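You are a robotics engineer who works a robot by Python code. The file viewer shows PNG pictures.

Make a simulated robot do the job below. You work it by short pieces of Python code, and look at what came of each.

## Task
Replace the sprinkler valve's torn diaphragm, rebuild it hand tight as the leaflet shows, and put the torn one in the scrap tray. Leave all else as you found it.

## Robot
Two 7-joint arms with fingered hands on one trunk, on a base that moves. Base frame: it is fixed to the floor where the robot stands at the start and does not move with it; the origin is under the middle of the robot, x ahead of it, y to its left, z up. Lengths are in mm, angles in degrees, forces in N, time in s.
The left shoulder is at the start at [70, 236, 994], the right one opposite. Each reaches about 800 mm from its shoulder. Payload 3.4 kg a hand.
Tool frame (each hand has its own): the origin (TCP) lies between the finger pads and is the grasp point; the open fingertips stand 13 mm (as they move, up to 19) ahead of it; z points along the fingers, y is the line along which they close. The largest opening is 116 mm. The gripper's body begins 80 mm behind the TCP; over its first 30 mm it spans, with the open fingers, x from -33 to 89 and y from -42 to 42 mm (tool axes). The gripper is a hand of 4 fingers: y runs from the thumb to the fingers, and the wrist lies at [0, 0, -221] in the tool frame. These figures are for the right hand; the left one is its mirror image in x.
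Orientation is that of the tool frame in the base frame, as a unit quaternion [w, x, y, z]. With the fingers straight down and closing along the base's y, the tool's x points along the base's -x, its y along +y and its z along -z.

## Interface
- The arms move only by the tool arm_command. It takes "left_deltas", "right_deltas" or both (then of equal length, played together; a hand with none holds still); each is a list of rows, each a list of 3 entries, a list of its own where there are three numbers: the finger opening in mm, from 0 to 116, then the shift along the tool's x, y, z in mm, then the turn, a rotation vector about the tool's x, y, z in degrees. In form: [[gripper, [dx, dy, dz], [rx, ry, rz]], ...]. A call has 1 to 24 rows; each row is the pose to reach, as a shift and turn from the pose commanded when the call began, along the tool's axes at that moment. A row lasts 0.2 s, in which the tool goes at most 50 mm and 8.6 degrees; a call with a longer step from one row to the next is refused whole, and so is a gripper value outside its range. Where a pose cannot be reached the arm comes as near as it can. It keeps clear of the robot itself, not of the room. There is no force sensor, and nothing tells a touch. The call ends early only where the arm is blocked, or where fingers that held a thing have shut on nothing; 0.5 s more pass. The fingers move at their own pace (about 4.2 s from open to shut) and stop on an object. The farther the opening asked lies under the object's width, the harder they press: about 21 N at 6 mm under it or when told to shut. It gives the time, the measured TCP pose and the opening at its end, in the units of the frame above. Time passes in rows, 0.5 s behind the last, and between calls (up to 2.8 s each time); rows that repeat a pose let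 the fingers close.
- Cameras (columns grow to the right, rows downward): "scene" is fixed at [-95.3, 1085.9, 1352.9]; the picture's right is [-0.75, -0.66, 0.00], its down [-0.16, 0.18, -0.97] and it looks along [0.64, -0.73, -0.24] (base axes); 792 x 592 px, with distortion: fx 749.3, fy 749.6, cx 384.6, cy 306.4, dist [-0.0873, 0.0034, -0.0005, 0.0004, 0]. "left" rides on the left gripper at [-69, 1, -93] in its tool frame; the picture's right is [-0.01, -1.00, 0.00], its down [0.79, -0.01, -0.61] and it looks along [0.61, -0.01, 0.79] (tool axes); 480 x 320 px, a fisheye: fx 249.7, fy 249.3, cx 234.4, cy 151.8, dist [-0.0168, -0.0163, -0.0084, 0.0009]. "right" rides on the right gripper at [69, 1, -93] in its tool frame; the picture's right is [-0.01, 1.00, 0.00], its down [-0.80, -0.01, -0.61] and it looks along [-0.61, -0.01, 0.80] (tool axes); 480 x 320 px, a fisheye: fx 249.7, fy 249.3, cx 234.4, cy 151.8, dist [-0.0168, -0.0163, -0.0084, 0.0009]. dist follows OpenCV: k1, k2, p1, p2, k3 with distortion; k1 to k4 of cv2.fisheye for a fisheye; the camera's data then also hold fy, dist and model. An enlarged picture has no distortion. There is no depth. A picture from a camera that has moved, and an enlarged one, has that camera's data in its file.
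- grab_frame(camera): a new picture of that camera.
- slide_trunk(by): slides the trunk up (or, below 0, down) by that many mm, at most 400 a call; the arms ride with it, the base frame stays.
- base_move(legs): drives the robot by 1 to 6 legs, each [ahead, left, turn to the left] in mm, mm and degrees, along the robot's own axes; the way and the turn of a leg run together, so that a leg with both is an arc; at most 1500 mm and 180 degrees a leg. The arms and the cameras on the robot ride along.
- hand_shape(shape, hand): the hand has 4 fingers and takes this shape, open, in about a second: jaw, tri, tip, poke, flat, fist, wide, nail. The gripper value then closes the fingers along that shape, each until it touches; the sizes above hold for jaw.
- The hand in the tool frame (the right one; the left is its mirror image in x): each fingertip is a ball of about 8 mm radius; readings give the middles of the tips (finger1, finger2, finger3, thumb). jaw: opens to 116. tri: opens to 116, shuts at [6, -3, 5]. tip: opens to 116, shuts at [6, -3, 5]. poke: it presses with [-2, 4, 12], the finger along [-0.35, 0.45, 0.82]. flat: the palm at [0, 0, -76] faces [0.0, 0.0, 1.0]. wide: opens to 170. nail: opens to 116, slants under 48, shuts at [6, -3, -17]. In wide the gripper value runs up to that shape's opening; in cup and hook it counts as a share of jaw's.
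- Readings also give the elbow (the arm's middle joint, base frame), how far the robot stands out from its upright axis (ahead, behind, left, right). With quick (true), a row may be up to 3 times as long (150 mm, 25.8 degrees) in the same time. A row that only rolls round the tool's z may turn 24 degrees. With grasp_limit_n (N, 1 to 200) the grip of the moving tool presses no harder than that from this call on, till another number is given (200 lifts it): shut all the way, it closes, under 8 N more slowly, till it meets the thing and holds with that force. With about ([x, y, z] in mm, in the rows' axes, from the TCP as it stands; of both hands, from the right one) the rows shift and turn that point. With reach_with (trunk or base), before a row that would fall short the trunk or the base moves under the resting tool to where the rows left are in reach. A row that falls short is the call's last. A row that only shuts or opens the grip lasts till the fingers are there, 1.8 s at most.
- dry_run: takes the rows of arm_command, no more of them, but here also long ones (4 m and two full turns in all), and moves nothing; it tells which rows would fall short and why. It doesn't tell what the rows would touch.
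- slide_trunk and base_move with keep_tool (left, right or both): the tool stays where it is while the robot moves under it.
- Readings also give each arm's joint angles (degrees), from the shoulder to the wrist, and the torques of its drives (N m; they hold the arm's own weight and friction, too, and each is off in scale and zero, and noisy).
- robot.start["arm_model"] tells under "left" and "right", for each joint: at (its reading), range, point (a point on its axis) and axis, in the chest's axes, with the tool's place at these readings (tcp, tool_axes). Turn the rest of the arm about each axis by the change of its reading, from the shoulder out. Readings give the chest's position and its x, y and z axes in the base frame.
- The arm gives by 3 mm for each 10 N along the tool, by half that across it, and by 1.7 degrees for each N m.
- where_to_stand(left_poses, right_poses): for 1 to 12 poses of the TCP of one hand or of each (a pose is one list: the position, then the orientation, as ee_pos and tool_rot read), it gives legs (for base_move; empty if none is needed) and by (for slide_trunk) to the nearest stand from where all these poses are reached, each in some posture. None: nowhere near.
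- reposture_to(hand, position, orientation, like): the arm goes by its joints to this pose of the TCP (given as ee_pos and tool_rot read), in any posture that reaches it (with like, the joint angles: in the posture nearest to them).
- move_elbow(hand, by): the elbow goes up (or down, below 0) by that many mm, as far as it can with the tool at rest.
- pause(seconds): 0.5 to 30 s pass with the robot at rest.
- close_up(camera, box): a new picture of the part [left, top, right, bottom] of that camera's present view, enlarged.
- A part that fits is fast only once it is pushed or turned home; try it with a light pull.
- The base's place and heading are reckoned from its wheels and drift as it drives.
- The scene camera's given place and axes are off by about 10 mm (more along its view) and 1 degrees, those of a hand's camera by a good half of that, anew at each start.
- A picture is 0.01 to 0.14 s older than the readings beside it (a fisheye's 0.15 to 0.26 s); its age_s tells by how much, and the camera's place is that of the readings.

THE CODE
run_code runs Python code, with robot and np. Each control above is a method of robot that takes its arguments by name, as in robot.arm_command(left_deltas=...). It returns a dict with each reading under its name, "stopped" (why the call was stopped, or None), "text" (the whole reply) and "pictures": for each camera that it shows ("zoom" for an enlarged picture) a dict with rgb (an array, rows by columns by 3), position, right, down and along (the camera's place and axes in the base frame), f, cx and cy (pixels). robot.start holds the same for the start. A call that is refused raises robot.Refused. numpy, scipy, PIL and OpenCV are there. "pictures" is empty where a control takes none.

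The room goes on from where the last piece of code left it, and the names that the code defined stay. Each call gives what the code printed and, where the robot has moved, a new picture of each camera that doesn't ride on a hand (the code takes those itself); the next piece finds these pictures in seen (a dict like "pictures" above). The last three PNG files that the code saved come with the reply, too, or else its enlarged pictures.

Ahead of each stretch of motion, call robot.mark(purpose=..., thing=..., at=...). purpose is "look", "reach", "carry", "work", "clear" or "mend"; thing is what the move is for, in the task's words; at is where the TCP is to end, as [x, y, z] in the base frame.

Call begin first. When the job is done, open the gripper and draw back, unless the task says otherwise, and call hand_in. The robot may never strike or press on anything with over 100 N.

Request:
begin()

```text
The code runs in /workdir/runs/start0.
t: 0.0
left_ee_pos: [410.8, -26.8, 1108.6]
left_tool_rot: [0.0, 0.0, 1.0, 0.001]
left_gripper_width: 115.8
left_shape: jaw
left_fingertips: [[-18.4, 65.8, 4.6], [18.6, 65.9, 5.0], [19.1, -66.3, 5.3], [-18.3, -65.7, 5.0]]
left_joint angles: [134.5, -1.3, -89.4, 51.9, -52.0, 115.1, -27.8]
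left_joint torques: [11.58, 4.78, 4.81, -2.39, 0.0, -0.06, 0.02]
left_elbow: [263.3, 203.5, 1188.7]
right_ee_pos: [282.0, -382.8, 1149.2]
right_tool_rot: [0.002, 0.0, 1.0, 0.001]
right_gripper_width: 115.7
right_shape: jaw
right_fingertips: [[18.5, 65.9, 5.7], [-19.0, 65.5, 4.6], [-18.4, -66.9, 4.9], [18.9, -65.2, 5.2]]
right_joint angles: [20.9, 146.7, 5.5, 88.1, -31.9, 115.2, 93.8]
right_joint torques: [2.45, 5.19, 2.53, -3.93, 0.06, 0.15, -0.08]
right_elbow: [15.7, -384.3, 1222.3]
trunk travel left (down, up): [-501.0, 439.0]
robot x, y, heading: [1.1, 3.4, 0.1]
stands out: [506.0, 263.0, 289.0, 458.0]
chest position: [2.1, -1.3, 994.8]
chest axes: [[1.0, 0.0, -0.0017], [0.0, 1.0, 0.0013], [0.0017, -0.0013, 1.0]]
at 0 s; pictures: scene
```

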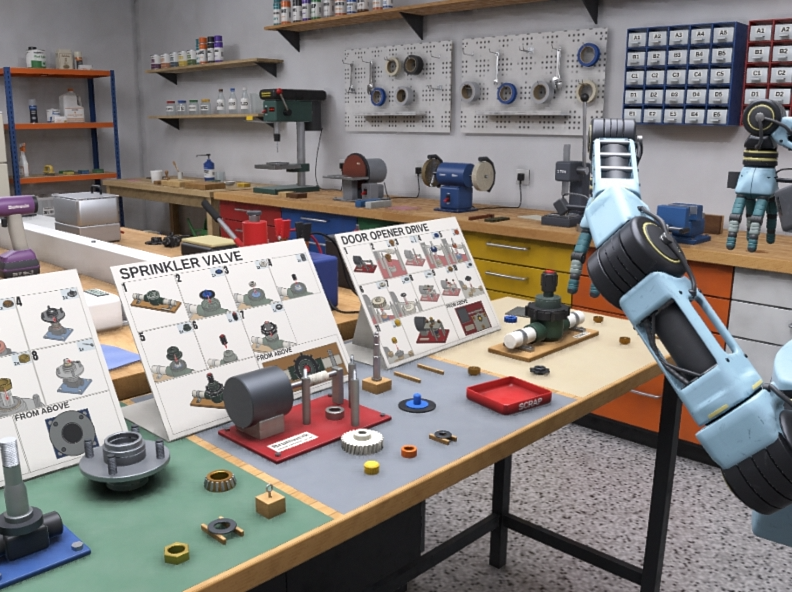

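```python
from PIL import Image
import json
def save(p,name):
    Image.fromarray(np.asarray(p['rgb']).astype(np.uint8)).save(name)
r=robot.close_up(camera='scene',box=[105,235,365,430]); save(r['pictures']['zoom'],'a.png'); print(r['text']); print({k:v for k,v in r['pictures']['zoom'].items() if k!='rgb'}, r['pictures']['zoom']['rgb'].shape)
r=robot.close_up(camera='scene',box=[460,255,650,400]); save(r['pictures']['zoom'],'b.png')
r=robot.close_up(camera='scene',box=[330,320,570,500]); save(r['pictures']['zoom'],'c.png')
print(robot.start.keys()); print(robot.start['arm_model'])
```

```text
2.97 times; it has an f, cx and cy of its own
{'position': array([ -95.3, 1085.9, 1352.9]), 'right': array([-0.7549, -0.6558,  0.    ]), 'down': array([-0.1555,  0.179 , -0.9715]), 'along': array([ 0.6371, -0.7334, -0.2371]), 'f': 2224.9, 'cx': 846.7, 'cy': 214.7, 'age_s': 0.052} (588, 792, 3)
dict_keys(['stopped', 'text', 't', 'left_ee_pos', 'left_tool_rot', 'left_gripper_width', 'left_shape', 'left_fingertips', 'left_joint angles', 'left_joint torques', 'left_elbow', 'right_ee_pos', 'right_tool_rot', 'right_gripper_width', 'right_shape', 'right_fingertips', 'right_joint angles', 'right_joint torques', 'right_elbow', 'trunk travel left (down, up)', 'robot x, y, heading', 'stands out', 'chest position', 'chest axes', 'pictures', 'arm_model'])
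{'left': {'at': [134.55, -1.34, -89.43, 51.9, -52.03, 115.13, -27.76], 'range': [[-66.0, 170.0], [-23.0, 147.0], [-147.0, 147.0], [2.0, 144.0], [-164.0, 164.0], [-115.0, 115.0], [-172.0, 172.0]], 'point': [[68.3, 170.5, 0.0], [68.3, 237.4, -0.1], [126.7, 235.6, 57.5], [262.2, 202.6, 191.8], [319.4, 142.1, 249.3], [406.2, -23.1, 337.5], [406.4, -23.2, 282.5]], 'axis': [[0.0, -1.0, 0.0013], [-0.7027, 0.001, 0.7115], [-0.7113, 0.0224, -0.7026], [0.7025, -0.0109, -0.7116], [-0.4203, 0.8005, -0.4272], [0.8849, 0.4657, 0.002], [-0.0031, 0.0016, 1.0]], 'slides': [False, False, False, False, False, False, False], 'tcp': [406.9, -23.5, 116.0], 'tool_axes': [[-1.0, 0.0001, -0.0031], [0.0001, 1.0, -0.0016], [0.0031, -0.0016, -1.0]]}, 'right': {'at': [20.94, 146.71, 5.46, 88.12, -31.89, 115.21, 93.83], 'range': [[-66.0, 170.0], [-23.0, 147.0], [-147.0, 147.0], [2.0, 144.0], [-164.0, 164.0], [-115.0, 115.0], [-172.0, 172.0]], 'point': [[68.3, -167.9, 0.4], [68.3, -234.8, 0.5], [43.7, -279.7, 64.6], [12.3, -382.3, 225.7], [90.3, -392.1, 289.6], [276.0, -379.3, 378.7], [276.4, -379.4, 323.7]], 'axis': [[0.0, -1.0, 0.0013], [-0.9333, -0.0005, -0.359], [-0.3001, -0.5479, 0.7809], [-0.2849, 0.8327, 0.4747], [0.9, 0.062, 0.4314], [-0.0677, 0.9977, -0.0022], [0.0062, -0.0018, -1.0]], 'slides': [False, False, False, False, False, False, False], 'tcp': [277.4, -379.7, 157.3], 'tool_axes': [[-1.0, -0.0008, -0.0062], [-0.0008, 1.0, -0.0018], [0.0062, -0.0018, -1.0]]}}
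at 0 s; pictures: a.png, b.png, c.png
```

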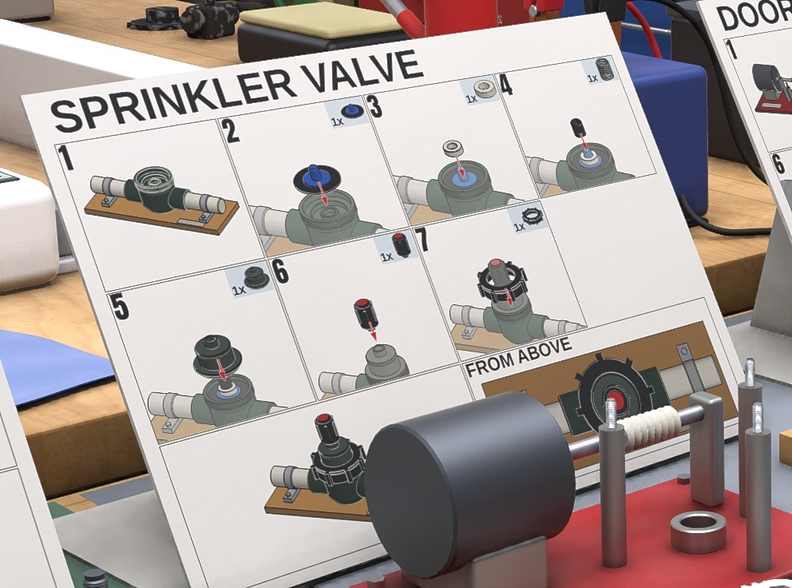

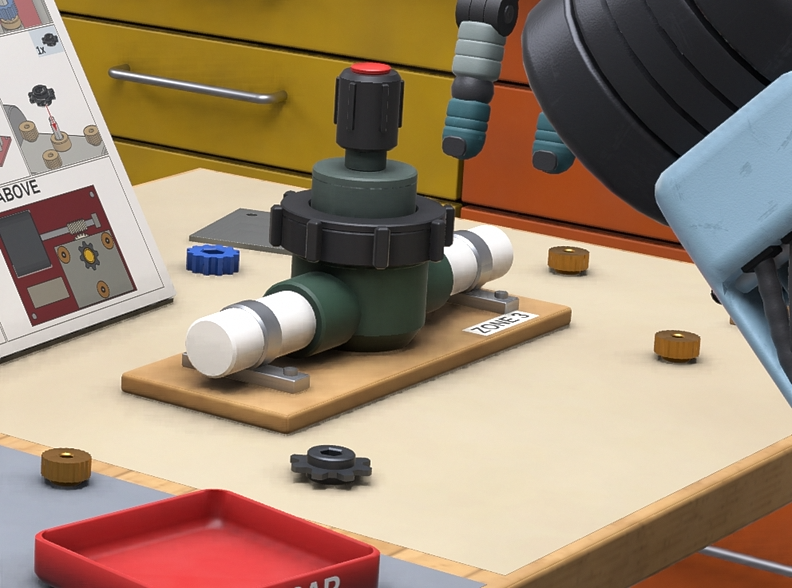

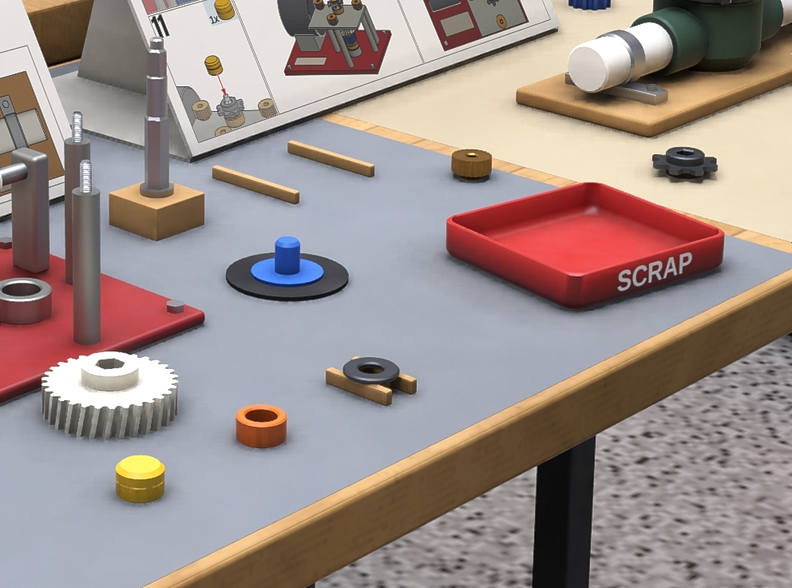

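```python
r=robot.close_up(camera='scene',box=[170,245,325,335]); save(r['pictures']['zoom'],'a.png')
r=robot.close_up(camera='scene',box=[135,305,255,385]); save(r['pictures']['zoom'],'b.png')
r=robot.close_up(camera='scene',box=[230,295,355,390]); save(r['pictures']['zoom'],'c.png')
```

```text
at 0 s; pictures: a.png, b.png, c.png
```

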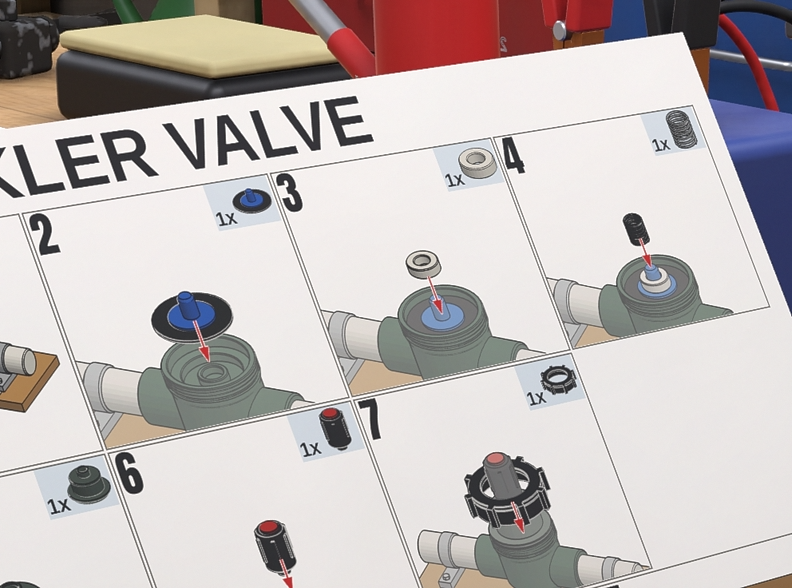

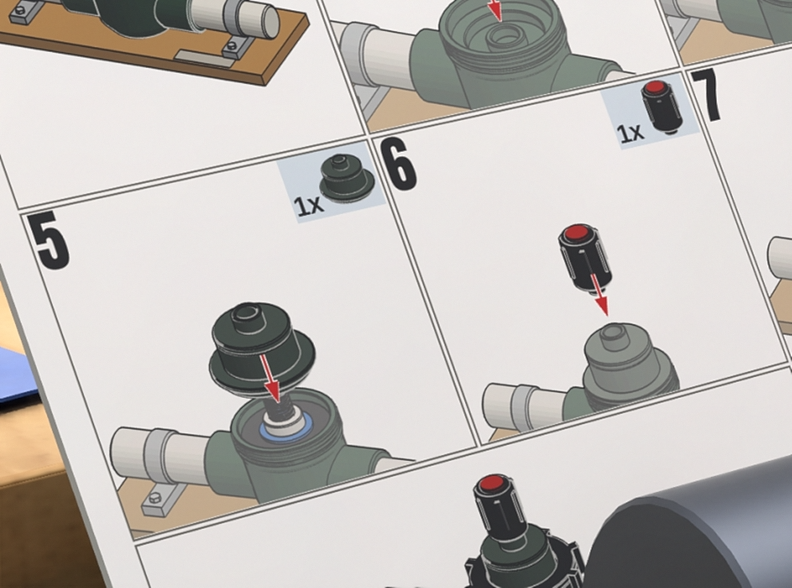

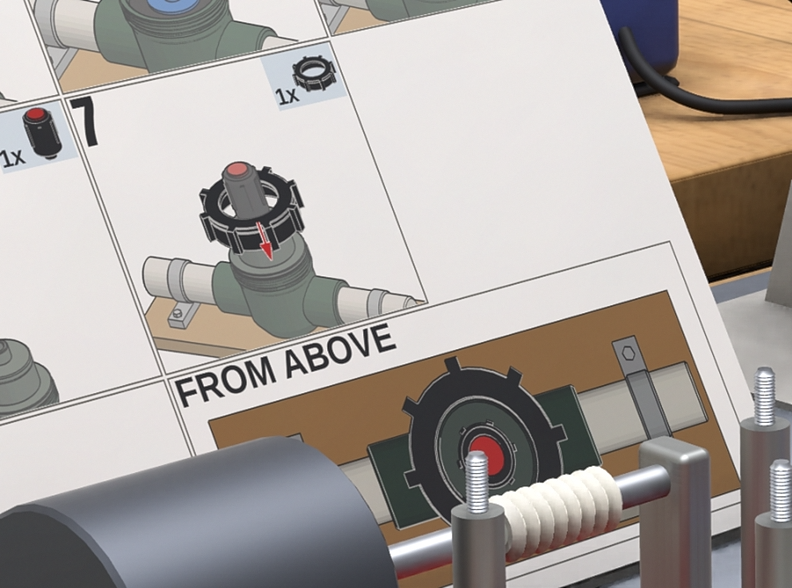

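```python
L0=robot.grab_frame(camera='left')['pictures']['left']; R0=robot.grab_frame(camera='right')['pictures']['right']
def save2(p,name,s=2):
    im=Image.fromarray(np.asarray(p['rgb']).astype(np.uint8)); im.resize((im.width*s,im.height*s),Image.LANCZOS).save(name)
save2(L0,'a.png'); save2(R0,'b.png')
print({k:v for k,v in L0.items() if k!='rgb'});print({k:v for k,v in R0.items() if k!='rgb'})
S0=robot.grab_frame(camera='scene')['pictures']['scene'];print({k:v for k,v in S0.items() if k!='rgb'}); save2(S0,'c.png')
```

```text
{'position': array([ 480.6,  -25.1, 1202.1]), 'right': array([ 7.2e-03, -1.0e+00, -9.0e-04]), 'down': array([-0.7938, -0.0062,  0.608 ]), 'along': array([-0.608 , -0.0037, -0.7939]), 'f': 249.7, 'cx': 234.4, 'cy': 151.8, 'fy': 249.3, 'dist': array([-0.0168, -0.0163, -0.0084,  0.0009]), 'model': 'fisheye', 'age_s': 0.233}
{'position': array([ 211.9, -382.8, 1242. ]), 'right': array([7.7e-03, 1.0e+00, 9.0e-04]), 'down': array([ 0.7938, -0.0067,  0.6081]), 'along': array([ 0.6081, -0.004 , -0.7938]), 'f': 249.7, 'cx': 234.4, 'cy': 151.8, 'fy': 249.3, 'dist': array([-0.0168, -0.0163, -0.0084,  0.0009]), 'model': 'fisheye', 'age_s': 0.206}
{'position': array([ -95.3, 1085.9, 1352.9]), 'right': array([-0.7549, -0.6558,  0.    ]), 'down': array([-0.1555,  0.179 , -0.9715]), 'along': array([ 0.6371, -0.7334, -0.2371]), 'f': 749.3, 'cx': 384.6, 'cy': 306.4, 'fy': 749.6, 'dist': array([-0.0873,  0.0034, -0.0005,  0.0004,  0.    ]), 'model': 'radial', 'age_s': 0.052}
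at 0 s; pictures: a.png, b.png, c.png
```

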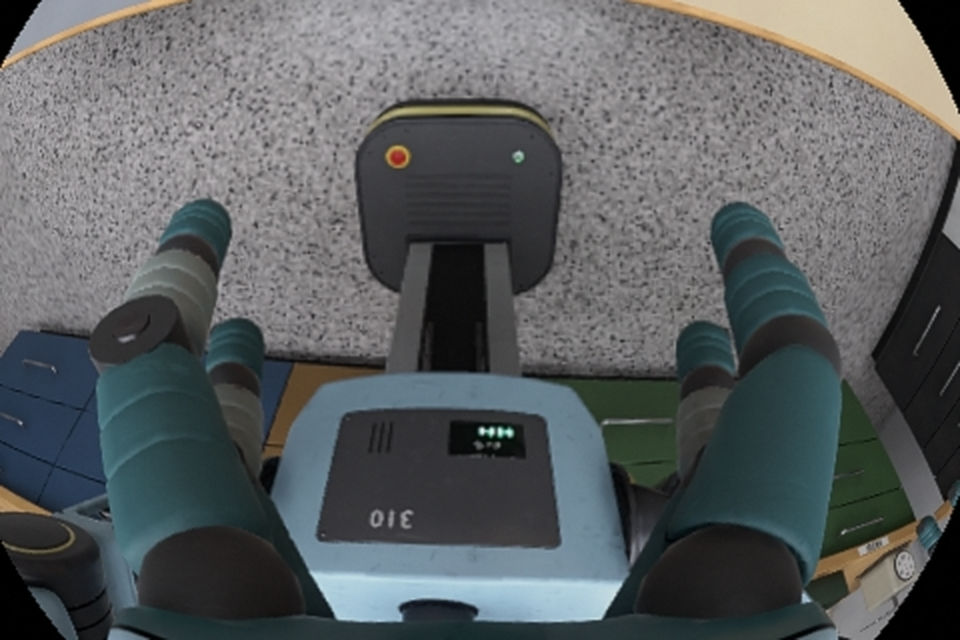

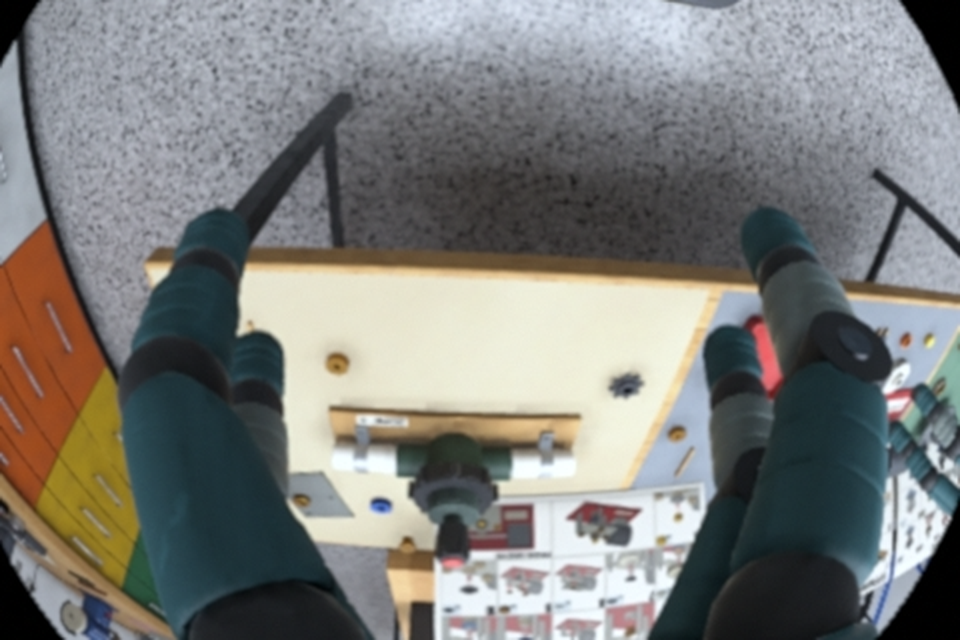

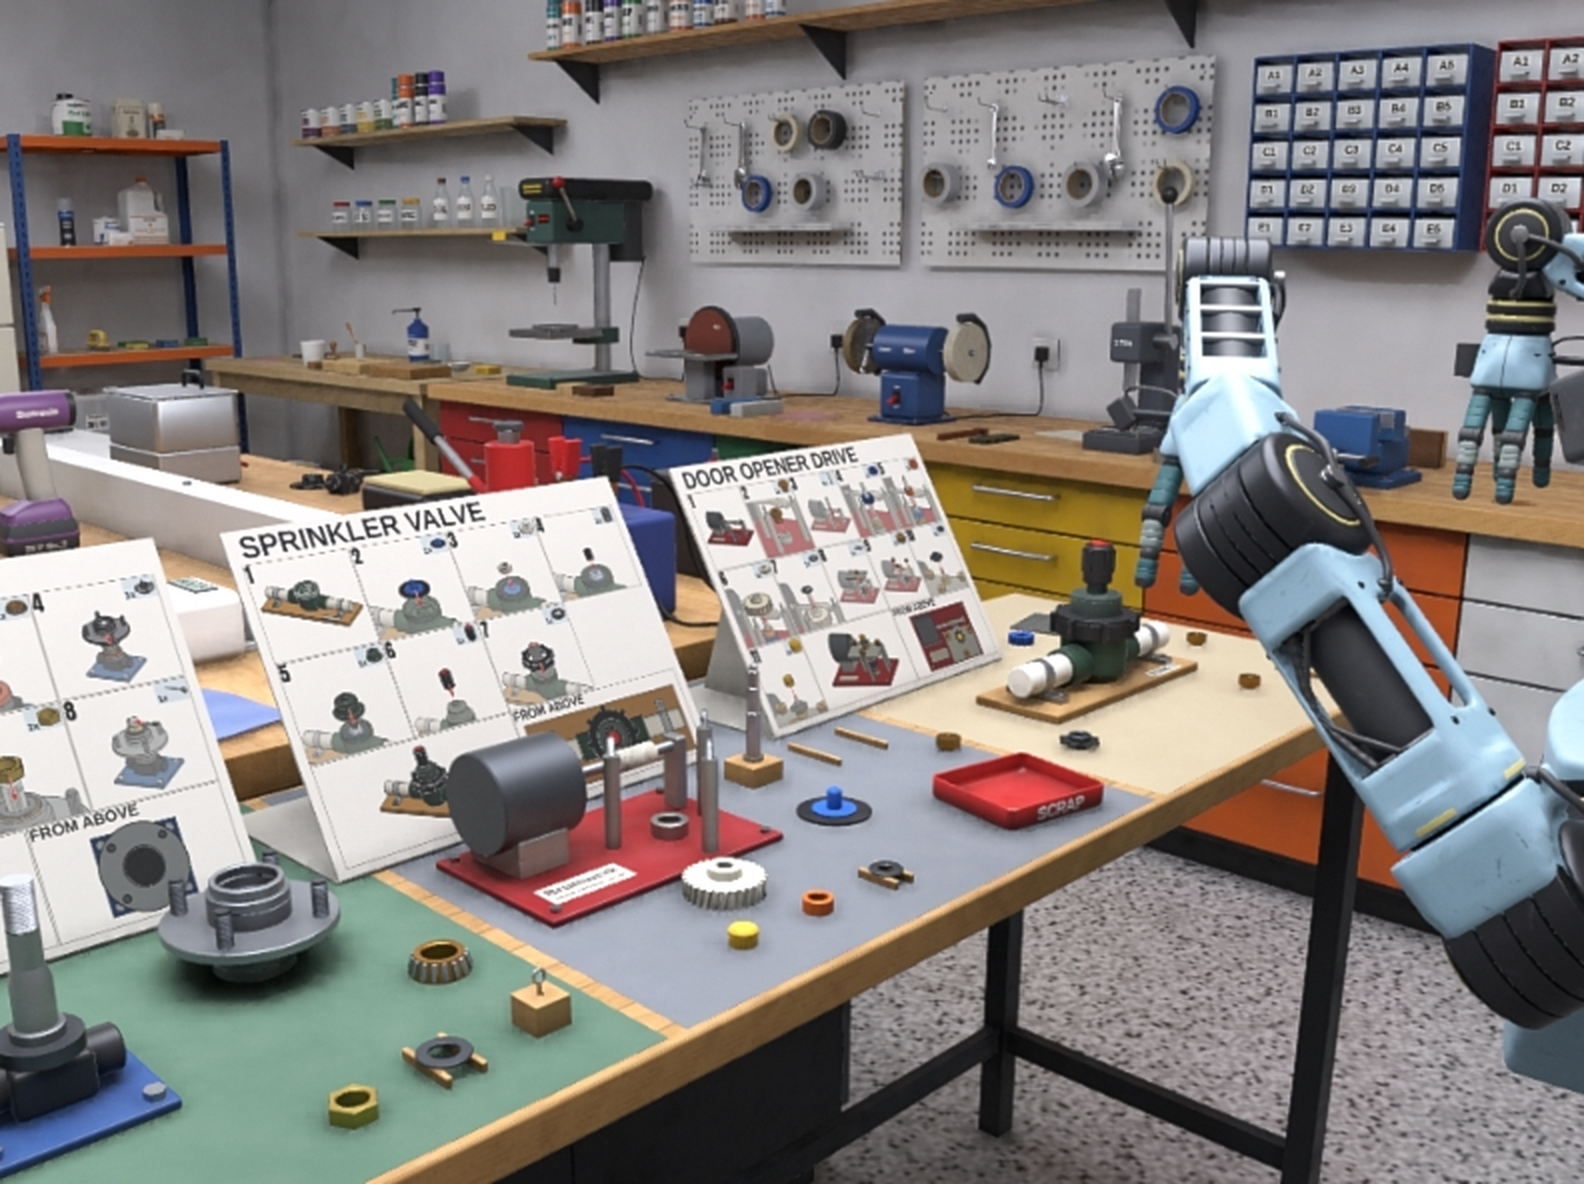

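```python
import cv2
from scipy.spatial.transform import Rotation as Rot
from scipy.optimize import least_squares
np.set_printoptions(precision=1,suppress=True)
def ray(p,u,v):
    f=p['f'];fy=p.get('fy',f)
    K=np.array([[f,0,p['cx']],[0,fy,p['cy']],[0,0,1.]])
    m=p.get('model')
    pt=np.array([[[u,v]]],float)
    if m=='fisheye':
        xd=(u-p['cx'])/f; yd=(v-p['cy'])/fy; td=np.hypot(xd,yd); k=p['dist']; t=td
        for i in range(20): t=td/(1+k[0]*t**2+k[1]*t**4+k[2]*t**6+k[3]*t**8)
        s=np.sin(t)/max(td,1e-9); d=np.array([xd*s,yd*s,np.cos(t)])
    elif m=='radial':
        x,y=cv2.undistortPoints(pt,K,np.array(p['dist']))[0,0]; d=np.array([x,y,1])
    else: d=np.array([(u-p['cx'])/f,(v-p['cy'])/fy,1])
    d=d[0]*np.array(p['right'])+d[1]*np.array(p['down'])+d[2]*np.array(p['along'])
    return np.array(p['position'],float),d/np.linalg.norm(d)
def proj(p,P):
    P=np.atleast_2d(np.array(P,float))-np.array(p['position'])
    x=P@np.array(p['right']);y=P@np.array(p['down']);z=P@np.array(p['along'])
    f=p['f'];fy=p.get('fy',f);m=p.get('model')
    if m=='fisheye':
        r=np.hypot(x,y);t=np.arctan2(r,z);k=p['dist'];td=t*(1+k[0]*t**2+k[1]*t**4+k[2]*t**6+k[3]*t**8)
        a=x/np.maximum(r,1e-9)*td;b=y/np.maximum(r,1e-9)*td
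    elif m=='radial':
        a=x/z;b=y/z;k=p['dist'];r2=a*a+b*b;g=1+k[0]*r2+k[1]*r2**2+k[4]*r2**3
        a,b=a*g+2*k[2]*a*b+k[3]*(r2+2*a*a),b*g+k[2]*(r2+2*b*b)+2*k[3]*a*b
    else: a=x/z;b=y/z
    return np.stack([a*f+p['cx'],b*fy+p['cy']],1)
def tri(*obs):
    A=np.zeros((3,3));b=np.zeros(3);rs=[ray(*o) for o in obs]
    for o,d in rs:
        M=np.eye(3)-np.outer(d,d);A+=M;b+=M@o
    X=np.linalg.solve(A,b)
    return X,[round(float(np.linalg.norm(np.cross(X-o,d))),1) for o,d in rs]
def onz(p,u,v,z):
    o,d=ray(p,u,v);return o+d*(z-o[2])/d[2]
def zoom(cam,box,name=None):
    p=robot.close_up(camera=cam,box=[int(b) for b in box])['pictures']['zoom']
    if name: save(p,name)
    return p
Z1=zoom('right',[150,160,350,300],'a.png')
Z2=zoom('scene',[480,262,640,382],'b.png')
Z3=zoom('scene',[500,262,600,352],'c.png')
for z in (Z1,Z2,Z3):print({k:v for k,v in z.items() if k!='rgb'},z['rgb'].shape)
```

```text
{'position': array([ 211.9, -382.8, 1242. ]), 'right': array([0., 1., 0.]), 'down': array([ 0.8, -0. ,  0.6]), 'along': array([ 0.6, -0. , -0.8]), 'f': 478.8, 'cx': 196.3, 'cy': 50.0, 'age_s': 0.206} (480, 480, 3)
{'position': array([ -95.3, 1085.9, 1352.9]), 'right': array([-0.8, -0.7,  0. ]), 'down': array([-0.2,  0.2, -1. ]), 'along': array([ 0.6, -0.7, -0.2]), 'f': 3632.7, 'cx': -461.6, 'cy': 217.0, 'age_s': 0.052} (588, 792, 3)
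{'position': array([ -95.3, 1085.9, 1352.9]), 'right': array([-0.8, -0.7,  0. ]), 'down': array([-0.2,  0.2, -1. ]), 'along': array([ 0.6, -0.7, -0.2]), 'f': 4855.2, 'cx': -681.6, 'cy': 289.5, 'age_s': 0.052} (588, 792, 3)
at 0 s; pictures: a.png, b.png, c.png
```

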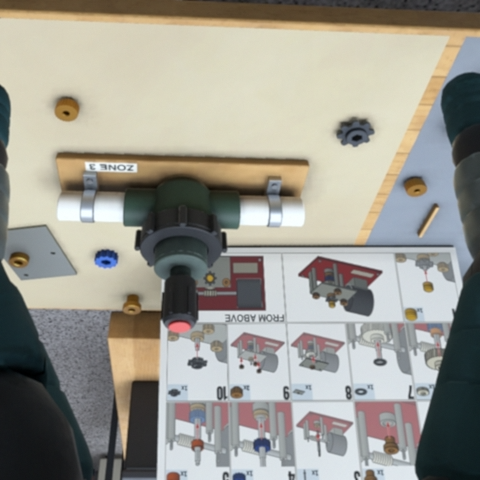

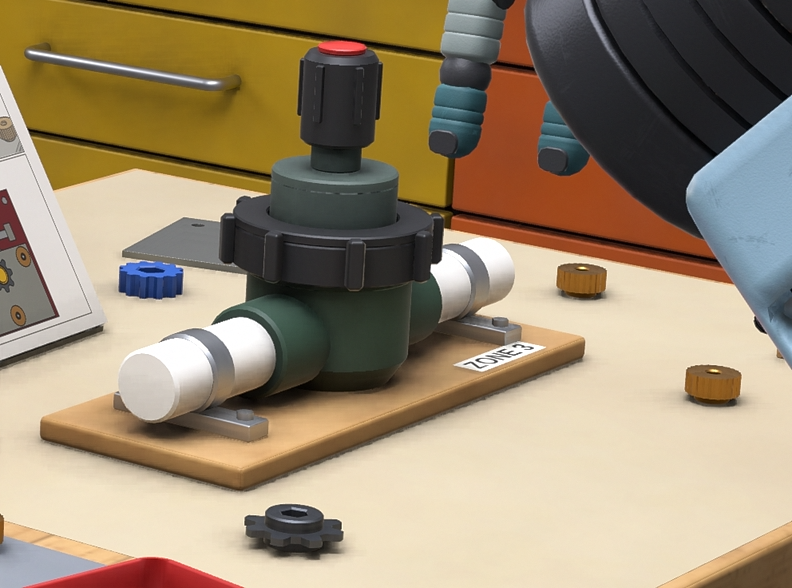

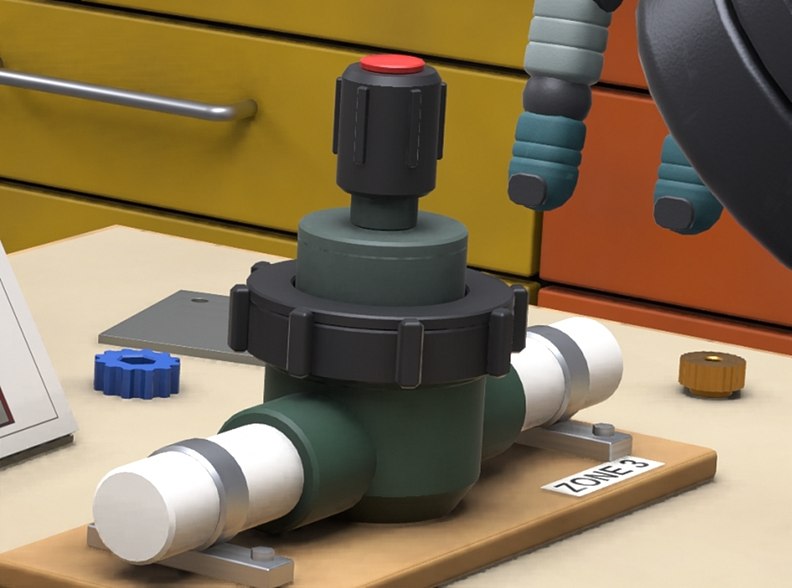

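```python
for n,a,b in [('red top',(180,327),(342,47)),('sprocket',(356,134),(294,511)),('nut near',(66,110),(713,370)),('blue gear',(106,259),(151,268)),
 ('board near-left top',(309,161),(244,472)),('board near-right top',(57,154),(585,337)),('nut far', (19,261),(0,0))]:
    print(n,tri((Z1,*a),(Z2,*b)))
print(proj(S0,[robot.start['left_ee_pos'],robot.start['right_ee_pos']])*2)
for h in('left','right'):
    q=robot.start[h+'_tool_rot'];R=Rot.from_quat([*q[1:],q[0]])
    P=np.array(robot.start[h+'_ee_pos'])+R.apply(robot.start[h+'_fingertips']);print(P,proj(S0,P)*2, proj(Z3,P))
Z4=zoom('scene',[710,170,790,260],'a.png');print(proj(Z4,P))
```

```text
red top (array([ 706.9, -402.3, 1033.9]), [2.8, 2.8])
sprocket (array([ 611.8, -207.7,  875.5]), [0.2, 0.2])
nut near (array([ 568.9, -523.5,  876.7]), [1.4, 1.4])
blue gear (array([ 872.7, -518.4,  875.2]), [0.4, 0.4])
board near-left top (array([ 661.7, -252.5,  871.6]), [0.5, 0.5])
board near-right top (array([ 644. , -547.6,  873.6]), [0.7, 0.7])
nut far (array([1011.9, -664.8,  902.3]), [90.0, 90.0])
[[1201.6  562.3]
 [1497.6  479.8]]
[[ 429.2   39.  1104.1]
 [ 392.2   39.1 1103.7]
 [ 391.7  -93.1 1103.2]
 [ 429.1  -92.5 1103.5]] [[1142.4  577.7]
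 [1186.1  585.1]
 [1257.2  559.6]
 [1215.   553.4]] [[533.8 175.4]
 [677.9 199.4]
 [913.8 115.8]
 [773.7  95.9]]
[[ 263.5 -316.9 1143.6]
 [ 301.  -317.3 1144.8]
 [ 300.4 -449.7 1144.2]
 [ 263.1 -448.  1143.8]] [[1497.6  496.4]
 [1455.3  490.4]
 [1496.8  475.3]
 [1536.1  480. ]] [[1729.5  -95. ]
 [1583.9 -114.1]
 [1727.  -165.1]
 [1863.4 -150.6]]
[[402.9 510.5]
 [261.2 491.9]
 [400.5 442.2]
 [533.3 456.4]]
at 0 s; pictures: a.png
```

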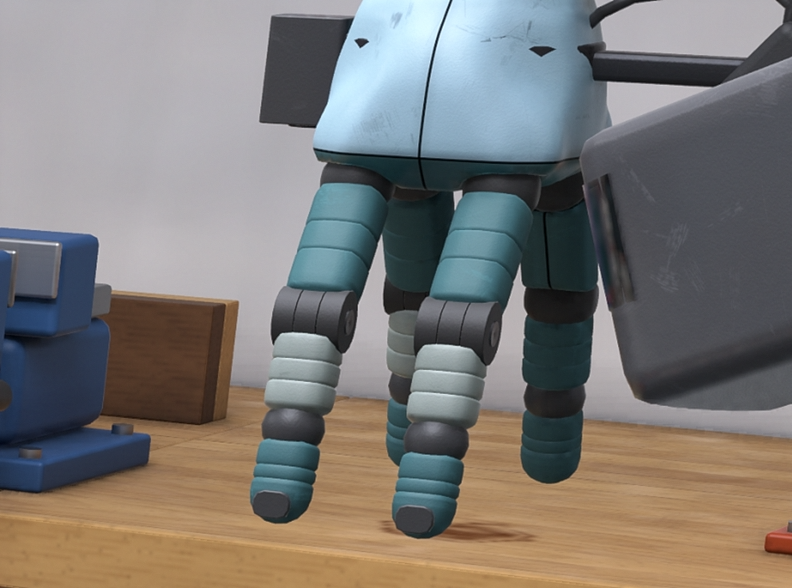

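```python
from PIL import ImageDraw
def circ(c,r,z,n=90):
    t=np.linspace(0,2*np.pi,n);return np.stack([c[0]+r*np.cos(t),c[1]+r*np.sin(t),np.full(n,z)],1)
def overlay(p,curves,name,s=2,crop=None,gain=1.0,pts=()):
    a=np.asarray(p['rgb']).astype(float)
    a=255*(a/255)**(1/gain)
    im=Image.fromarray(a.astype(np.uint8));im=im.resize((im.width*s,im.height*s),Image.LANCZOS);d=ImageDraw.Draw(im)
    for c in curves:
        q=(proj(p,c)+0.5)*s
        for x,y in q:d.ellipse([x-.7,y-.7,x+.7,y+.7],fill=(255,255,0))
    for c in pts:
        x,y=((proj(p,c)+0.5)*s)[0];d.line([x-5,y,x+5,y],fill=(255,0,255));d.line([x,y-5,x,y+5],fill=(255,0,255))
    if crop: im=im.crop([c*s for c in crop])
    im.save(name)
o,d=ray(Z3,392,62.5);t=(np.array([707,-402,1034])-o)@d;C=o+t*d;print(C)
zt=C[2]
overlay(Z3,[circ(C,11,zt),circ(C,17,zt-5),circ(C,17,zt-42),circ(C,11,zt-57),circ(C,29,zt-59),circ(C,46,zt-81),circ(C,30,zt-80),circ(C,46,zt-101),circ(C,37,zt-145),circ(C,30,zt-158)],'a.png',crop=[180,30,580,560],s=3,gain=1.6)
zT=861
for n,uv in dict(dia=(834,811),trayL=(934,800),trayN=(1012,828),trayR=(1102,803),edge1=(1160,795),edge2=(685,1030),nut=(948,746),spr=(1079,745),nutR=(1249,684),nutRR=(1196,641),leafL=(770,737),leafR=(1000,660),shaft=(754,777),gear=(724,893),washer=(886,880),boardNL=(1059,721),boardFL=(977,703),boardNR=(1197,669),corner=(1015,595)).items():
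    print(n,onz(S0,uv[0]/2,uv[1]/2,zT))
print('edge',onz(R0,150,131,zT),onz(R0,350,143,zT),onz(R0,74,131,zT))
print('base front',onz(L0,230,50,150),onz(L0,180,75,200),'chest',onz(L0,225,186,900),onz(L0,225,285,1060))
```

```text
[ 705.8 -402.1 1031.3]
dia [689.8  93.3 861. ]
trayL [637.5  11.8 861. ]
trayN [546.2  23.9 861. ]
trayR [515.9 -81.6 861. ]
edge1 [ 484.6 -134.9  861. ]
edge2 [519.  462.2 861. ]
nut [ 715.  -123.9  861. ]
spr [ 614.9 -213.5  861. ]
nutR [ 573.5 -538.1  861. ]
nutRR [ 708.7 -681.3  861. ]
leafL [870.7 -27.4 861. ]
leafR [ 852.1 -437.   861. ]
shaft [803.3  73.7 861. ]
gear [644.7 288.2 861. ]
washer [563.5 184.8 861. ]
boardNL [ 671.5 -270.2  861. ]
boardFL [ 774.5 -267.8  861. ]
boardNR [ 648.8 -558.1  861. ]
corner [1027.5 -753.3  861. ]
edge [ 453.  -543.2  861. ] [ 483.2 -150.3  861. ] [ 445.4 -723.8  861. ]
base front [218.7  -7.5 150. ] [124.6 205.3 200. ] chest [175.1 -10.9 900. ] [ 123.9  -13.7 1060. ]
at 0 s; pictures: a.png
```

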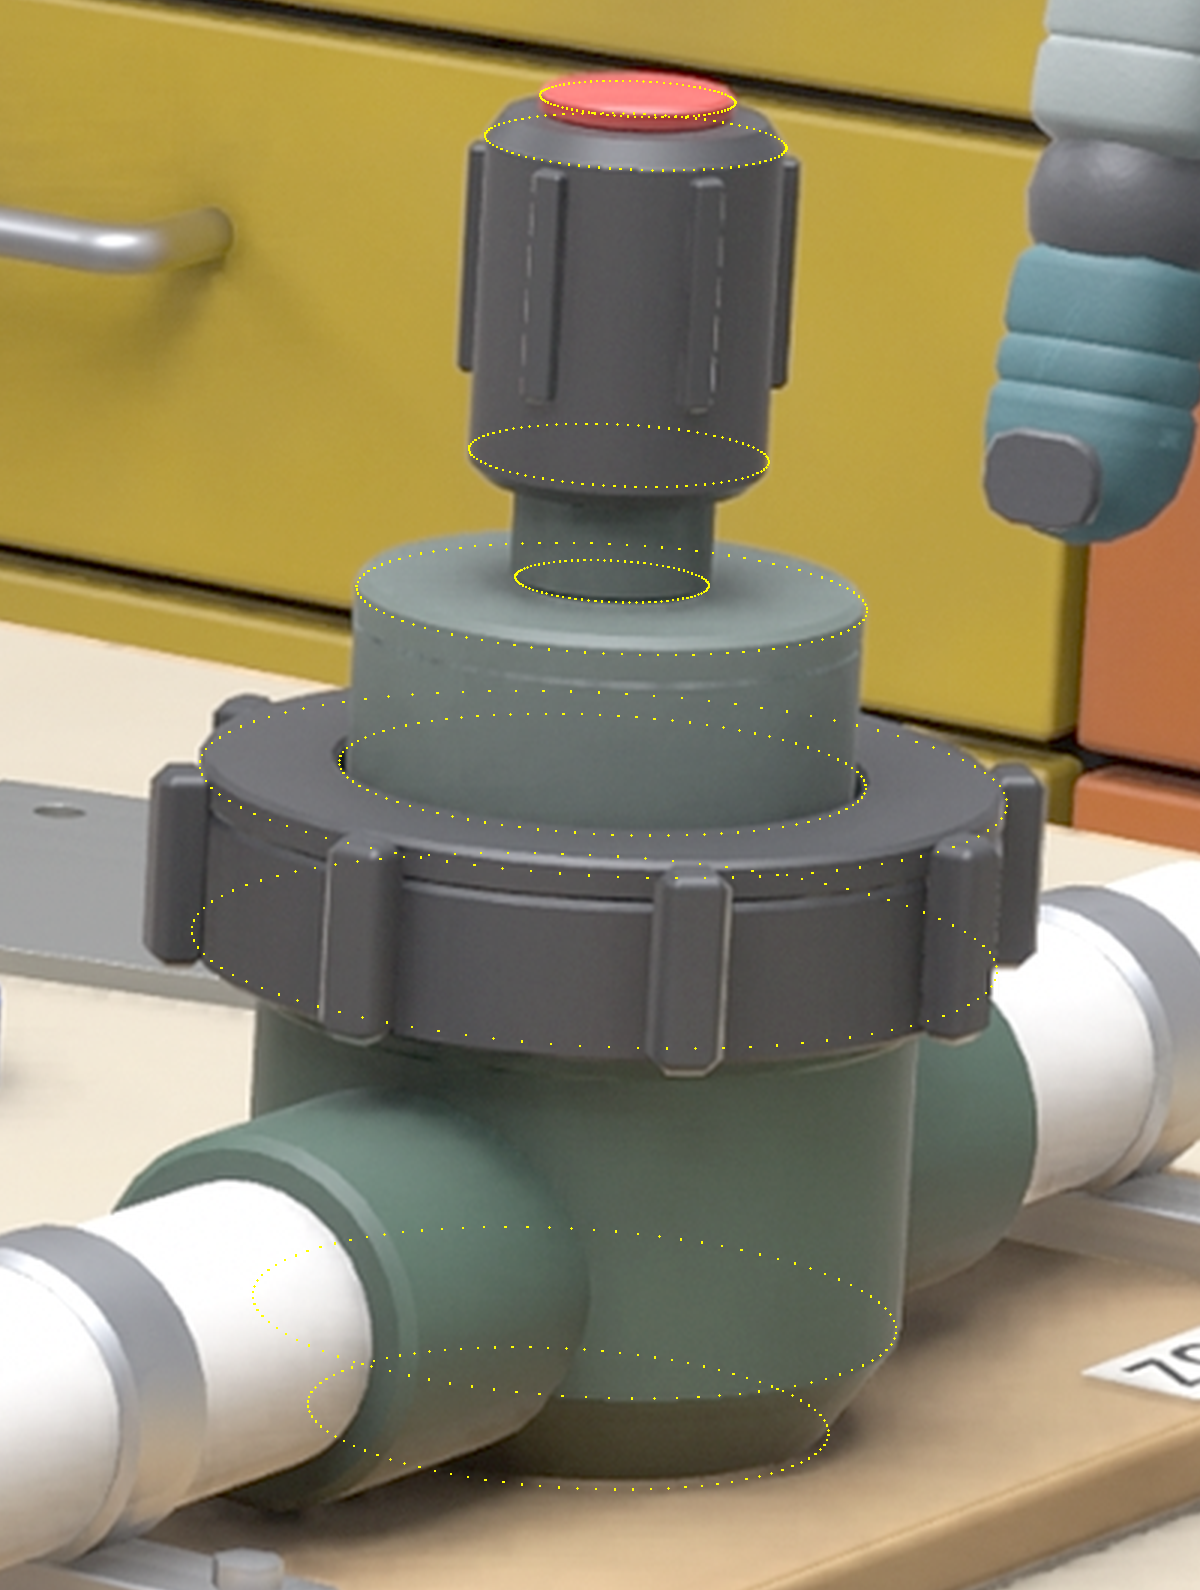

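```python
print('leg foot',onz(R0,172,47,0),onz(R0,438,86,0))
AM=robot.start['arm_model']
def fk(h,q):
    m=AM[h];R=np.eye(3);t=np.zeros(3);pts=[]
    for i in range(7):
        p=np.array(m['point'][i]);a=np.array(m['axis'][i]);a=a/np.linalg.norm(a)
        pts.append(R@p+t)
        Ri=Rot.from_rotvec(a*np.radians(q[i]-m['at'][i])).as_matrix()
        t=t+R@(p-Ri@p);R=R@Ri
    return R@np.array(m['tcp'])+t,R@np.array(m['tool_axes']).T,np.array(pts)
RD=np.diag([-1.,1,-1])
def Rz(a):return Rot.from_euler('z',a,degrees=True).as_matrix()
def down(yaw):return Rz(yaw)@RD
def quat(R):
    q=Rot.from_matrix(R).as_quat();return [float(q[3]),*map(float,q[:3])]
def ik(h,P,R,chest,q0=None):
    m=AM[h];rg=np.array(m['range']);q0=np.clip(m['at'] if q0 is None else q0,rg[:,0]+1,rg[:,1]-1);mid=rg.mean(1);hw=(rg[:,1]-rg[:,0])/2
    def f(q):
        p,r,_=fk(h,q);return np.r_[p+chest-P,Rot.from_matrix(r@R.T).as_rotvec()*300,((q-mid)/hw)[:6]**3*0.5]
    s=least_squares(f,q0,bounds=(rg[:,0],rg[:,1]));return s.x,round(np.linalg.norm(s.fun[:6]),1),fk(h,s.x)[2][3]+chest
for ch in ([220,-380,1144],[220,-380,1220]):
  print(ch)
  for h,P in [('left',[707,-402,955]),('left',[707,-402,1075]),('left',[690,93,885]),('left',[577,-35,890]),('left',[555,-430,880]),('left',[540,-200,875]),('right',[707,-402,955]),('right',[707,-402,1050])]:
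    print(h,P,*ik(h,np.array(P),down(0),np.array(ch)))
print(robot.where_to_stand(left_poses=[[707,-402,955,*quat(down(0))],[707,-402,1075,*quat(down(0))],[690,93,885,*quat(down(0))],[577,-35,890,*quat(down(0))],[555,-430,880,*quat(down(0))]],right_poses=[[707,-402,955,*quat(down(0))],[707,-402,1050,*quat(down(0))]])['text'])
# palm overlay
h='right';q=robot.start[h+'_tool_rot'];R=Rot.from_quat([*q[1:],q[0]]);T=np.array(robot.start[h+'_ee_pos'])
Zc=dict(Z4);Zc['cx']+=21;Zc['cy']-=1
def rect(z,a=33,b=42):
    s=np.linspace(-1,1,30);o=np.ones(30)
    return np.concatenate([np.stack([a*s,b*o,z*o],1),np.stack([a*s,-b*o,z*o],1),np.stack([a*o,b*s,z*o],1),np.stack([-a*o,b*s,z*o],1)])
overlay(Zc,[T+R.apply(rect(-76))],'a.png',pts=T+R.apply(robot.start[h+'_fingertips']),gain=1.4)
```

```text
leg foot [ 490.2 -700.3    0. ] [ 603.1 1018.3    0. ]
[220, -380, 1144]
left [707, -402, 955] [ 102.6    7.  -101.2   74.8  -75.2   84.3  -24.2] 0.0 [ 557.7 -137.2 1199.1]
left [707, -402, 1075] [ 117.7    3.7 -101.9   65.9  -60.9   93.   -30. ] 0.0 [ 534.2 -152.7 1266.7]
left [690, 93, 885] [ 81.2  74.8 -85.7  84.1 -91.9  85.6 -80.7] 0.0 [ 386.8  113.8 1130.5]
left [577, -35, 890] [ 50.6  88.6 -56.8 127.  -94.5  85.7 -51.6] 0.0 [ 322.   130.2 1136.2]
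left [555, -430, 880] [  96.5    7.9 -102.9  105.9  -86.8   76.8    6.9] 0.0 [ 562.  -132.8 1169.2]
left [540, -200, 875] [ 86.4  62.2 -97.3 137.9 -98.8  84.4 -13.8] 0.0 [ 440.4   86.1 1130.7]
right [707, -402, 955] [-66.  147.   69.3 104.2 -72.7  70.8 155.9] 72.4 [ 515.2 -741.1 1235. ]
right [707, -402, 1050] [-66.  147.   82.5  99.1 -69.9  84.8 155.2] 68.9 [ 513.3 -739.8 1241.2]
[220, -380, 1220]
left [707, -402, 955] [  91.7    7.  -100.5   74.5  -85.5   80.7  -23.1] 0.0 [ 563.2 -137.3 1223.4]
left [707, -402, 1075] [ 108.5    6.3 -101.4   72.9  -69.6   87.   -25.8] 0.0 [ 550.7 -140.4 1302.3]
left [690, 93, 885] [ 67.7  71.6 -81.6  80.  -94.7  76.3 -81.5] 0.0 [ 394.7  107.9 1180.6]
left [577, -35, 890] [  45.6   85.   -65.5  123.  -104.1   75.7  -51. ] 0.0 [ 332.4  127.5 1193.1]
left [555, -430, 880] [  82.9    7.3 -104.9  101.7 -100.3   76.2    6.5] 0.0 [ 560.1 -135.1 1178.8]
left [540, -200, 875] [  69.2   60.1  -95.6  132.5 -113.8   80.1  -14.9] 0.0 [ 438.    80.2 1160. ]
right [707, -402, 955] [-66.  147.   58.9 107.8 -76.   58.9 156.8] 88.8 [ 515.9 -743.1 1306.2]
right [707, -402, 1050] [-66.  147.   71.9 103.2 -72.   73.7 155.7] 70.2 [ 514.9 -740.8 1312.2]
legs: [[300.0, -375.0, 0.0]]
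by: 200.0
at 0 s; pictures: scene, a.png
```

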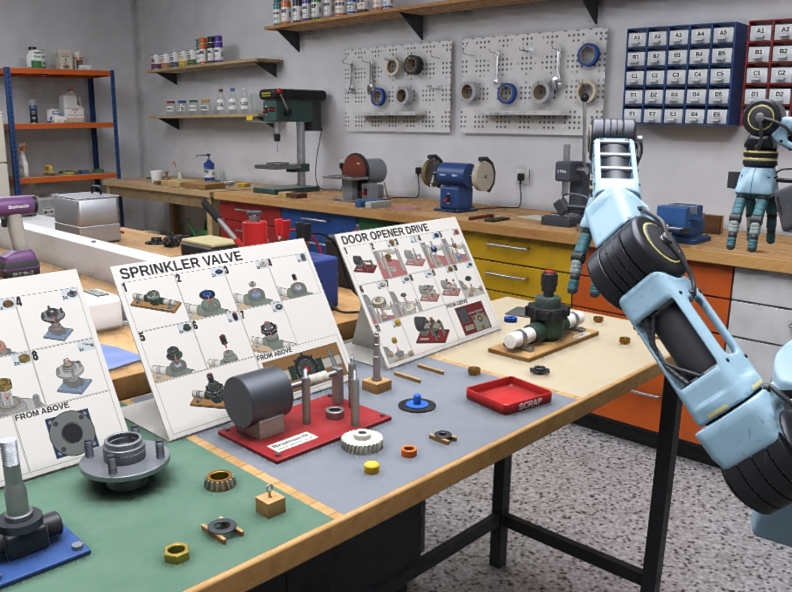

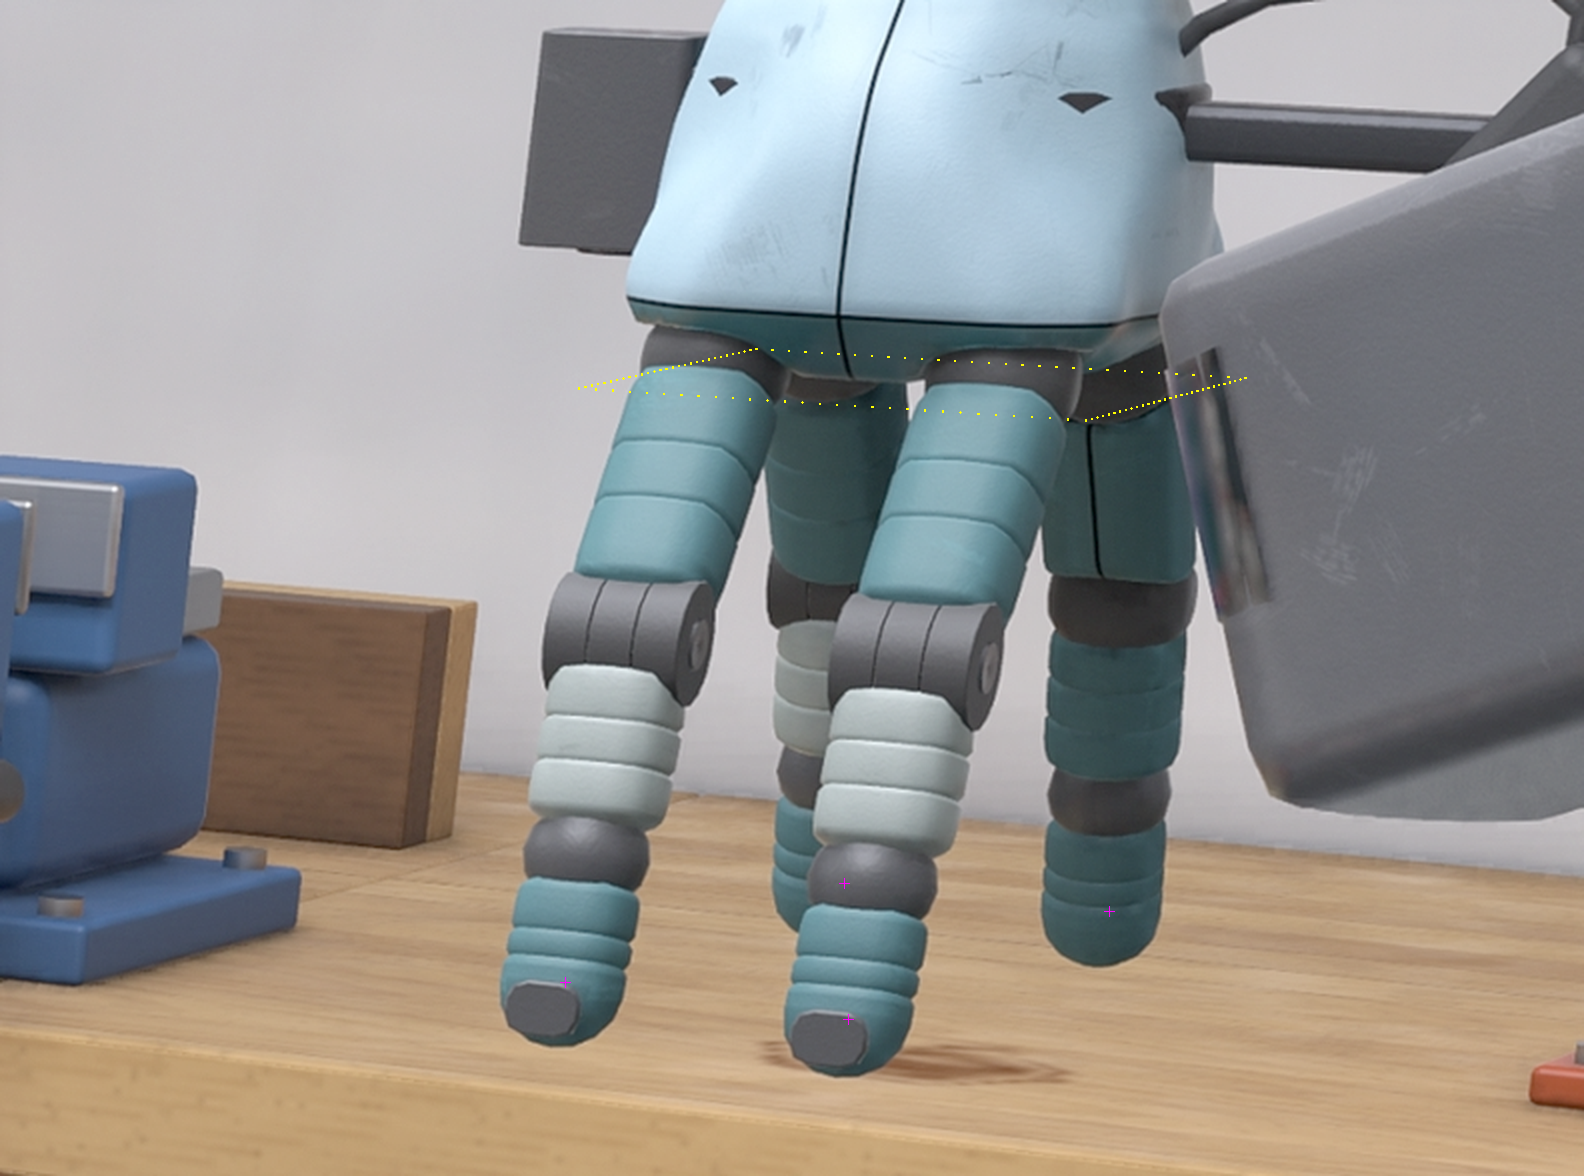

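```python
ZD0=zoom('scene',[370,370,470,445])
REF=[zoom('scene',b) for b in ([460,255,650,400],[330,320,570,500],[0,380,330,590])]
robot.mark(purpose='reach',thing='sprinkler valve ring',at=[655,-360,1290])
r=robot.slide_trunk(by=180);print(r['stopped'])
r=robot.base_move(legs=[[245,-330,0]]);print(r['text'])
last=r
L=robot.grab_frame(camera='left')['pictures']['left']; Rr=robot.grab_frame(camera='right')['pictures']['right']
save2(L,'a.png'); save2(Rr,'b.png')
```

```text
None
t: 5.8
left_ee_pos: [656.6, -354.4, 1288.7]
left_tool_rot: [-0.002, -0.002, 1.0, 0.002]
left_gripper_width: 115.8
left_shape: jaw
left_fingertips: [[-18.4, 65.8, 4.6], [18.6, 65.9, 5.0], [19.1, -66.3, 5.3], [-18.3, -65.7, 5.0]]
left_joint angles: [134.6, -1.5, -89.6, 51.7, -51.9, 115.2, -27.9]
left_joint torques: [12.31, 5.41, 5.46, -2.35, 0.12, -0.15, 0.04]
left_elbow: [508.7, -126.4, 1367.0]
right_ee_pos: [528.6, -710.2, 1328.5]
right_tool_rot: [0.0, -0.001, 1.0, 0.001]
right_gripper_width: 115.7
right_shape: jaw
right_fingertips: [[18.5, 65.9, 5.7], [-19.0, 65.5, 4.6], [-18.4, -66.9, 4.9], [18.9, -65.2, 5.2]]
right_joint angles: [20.8, 146.6, 5.6, 88.0, -31.9, 115.4, 93.9]
right_joint torques: [3.12, 5.63, 2.81, -3.59, 0.17, 0.23, -0.07]
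right_elbow: [263.3, -714.5, 1399.1]
trunk travel left (down, up): [-681.0, 259.0]
robot x, y, heading: [244.4, -330.2, 0.1]
stands out: [508.0, 263.0, 288.0, 459.0]
chest position: [248.1, -329.2, 1174.6]
chest axes: [[1.0, 0.003, -0.0025], [-0.003, 1.0, 0.0021], [0.0025, -0.0021, 1.0]]
at 6 s; pictures: scene, a.png, b.png
```

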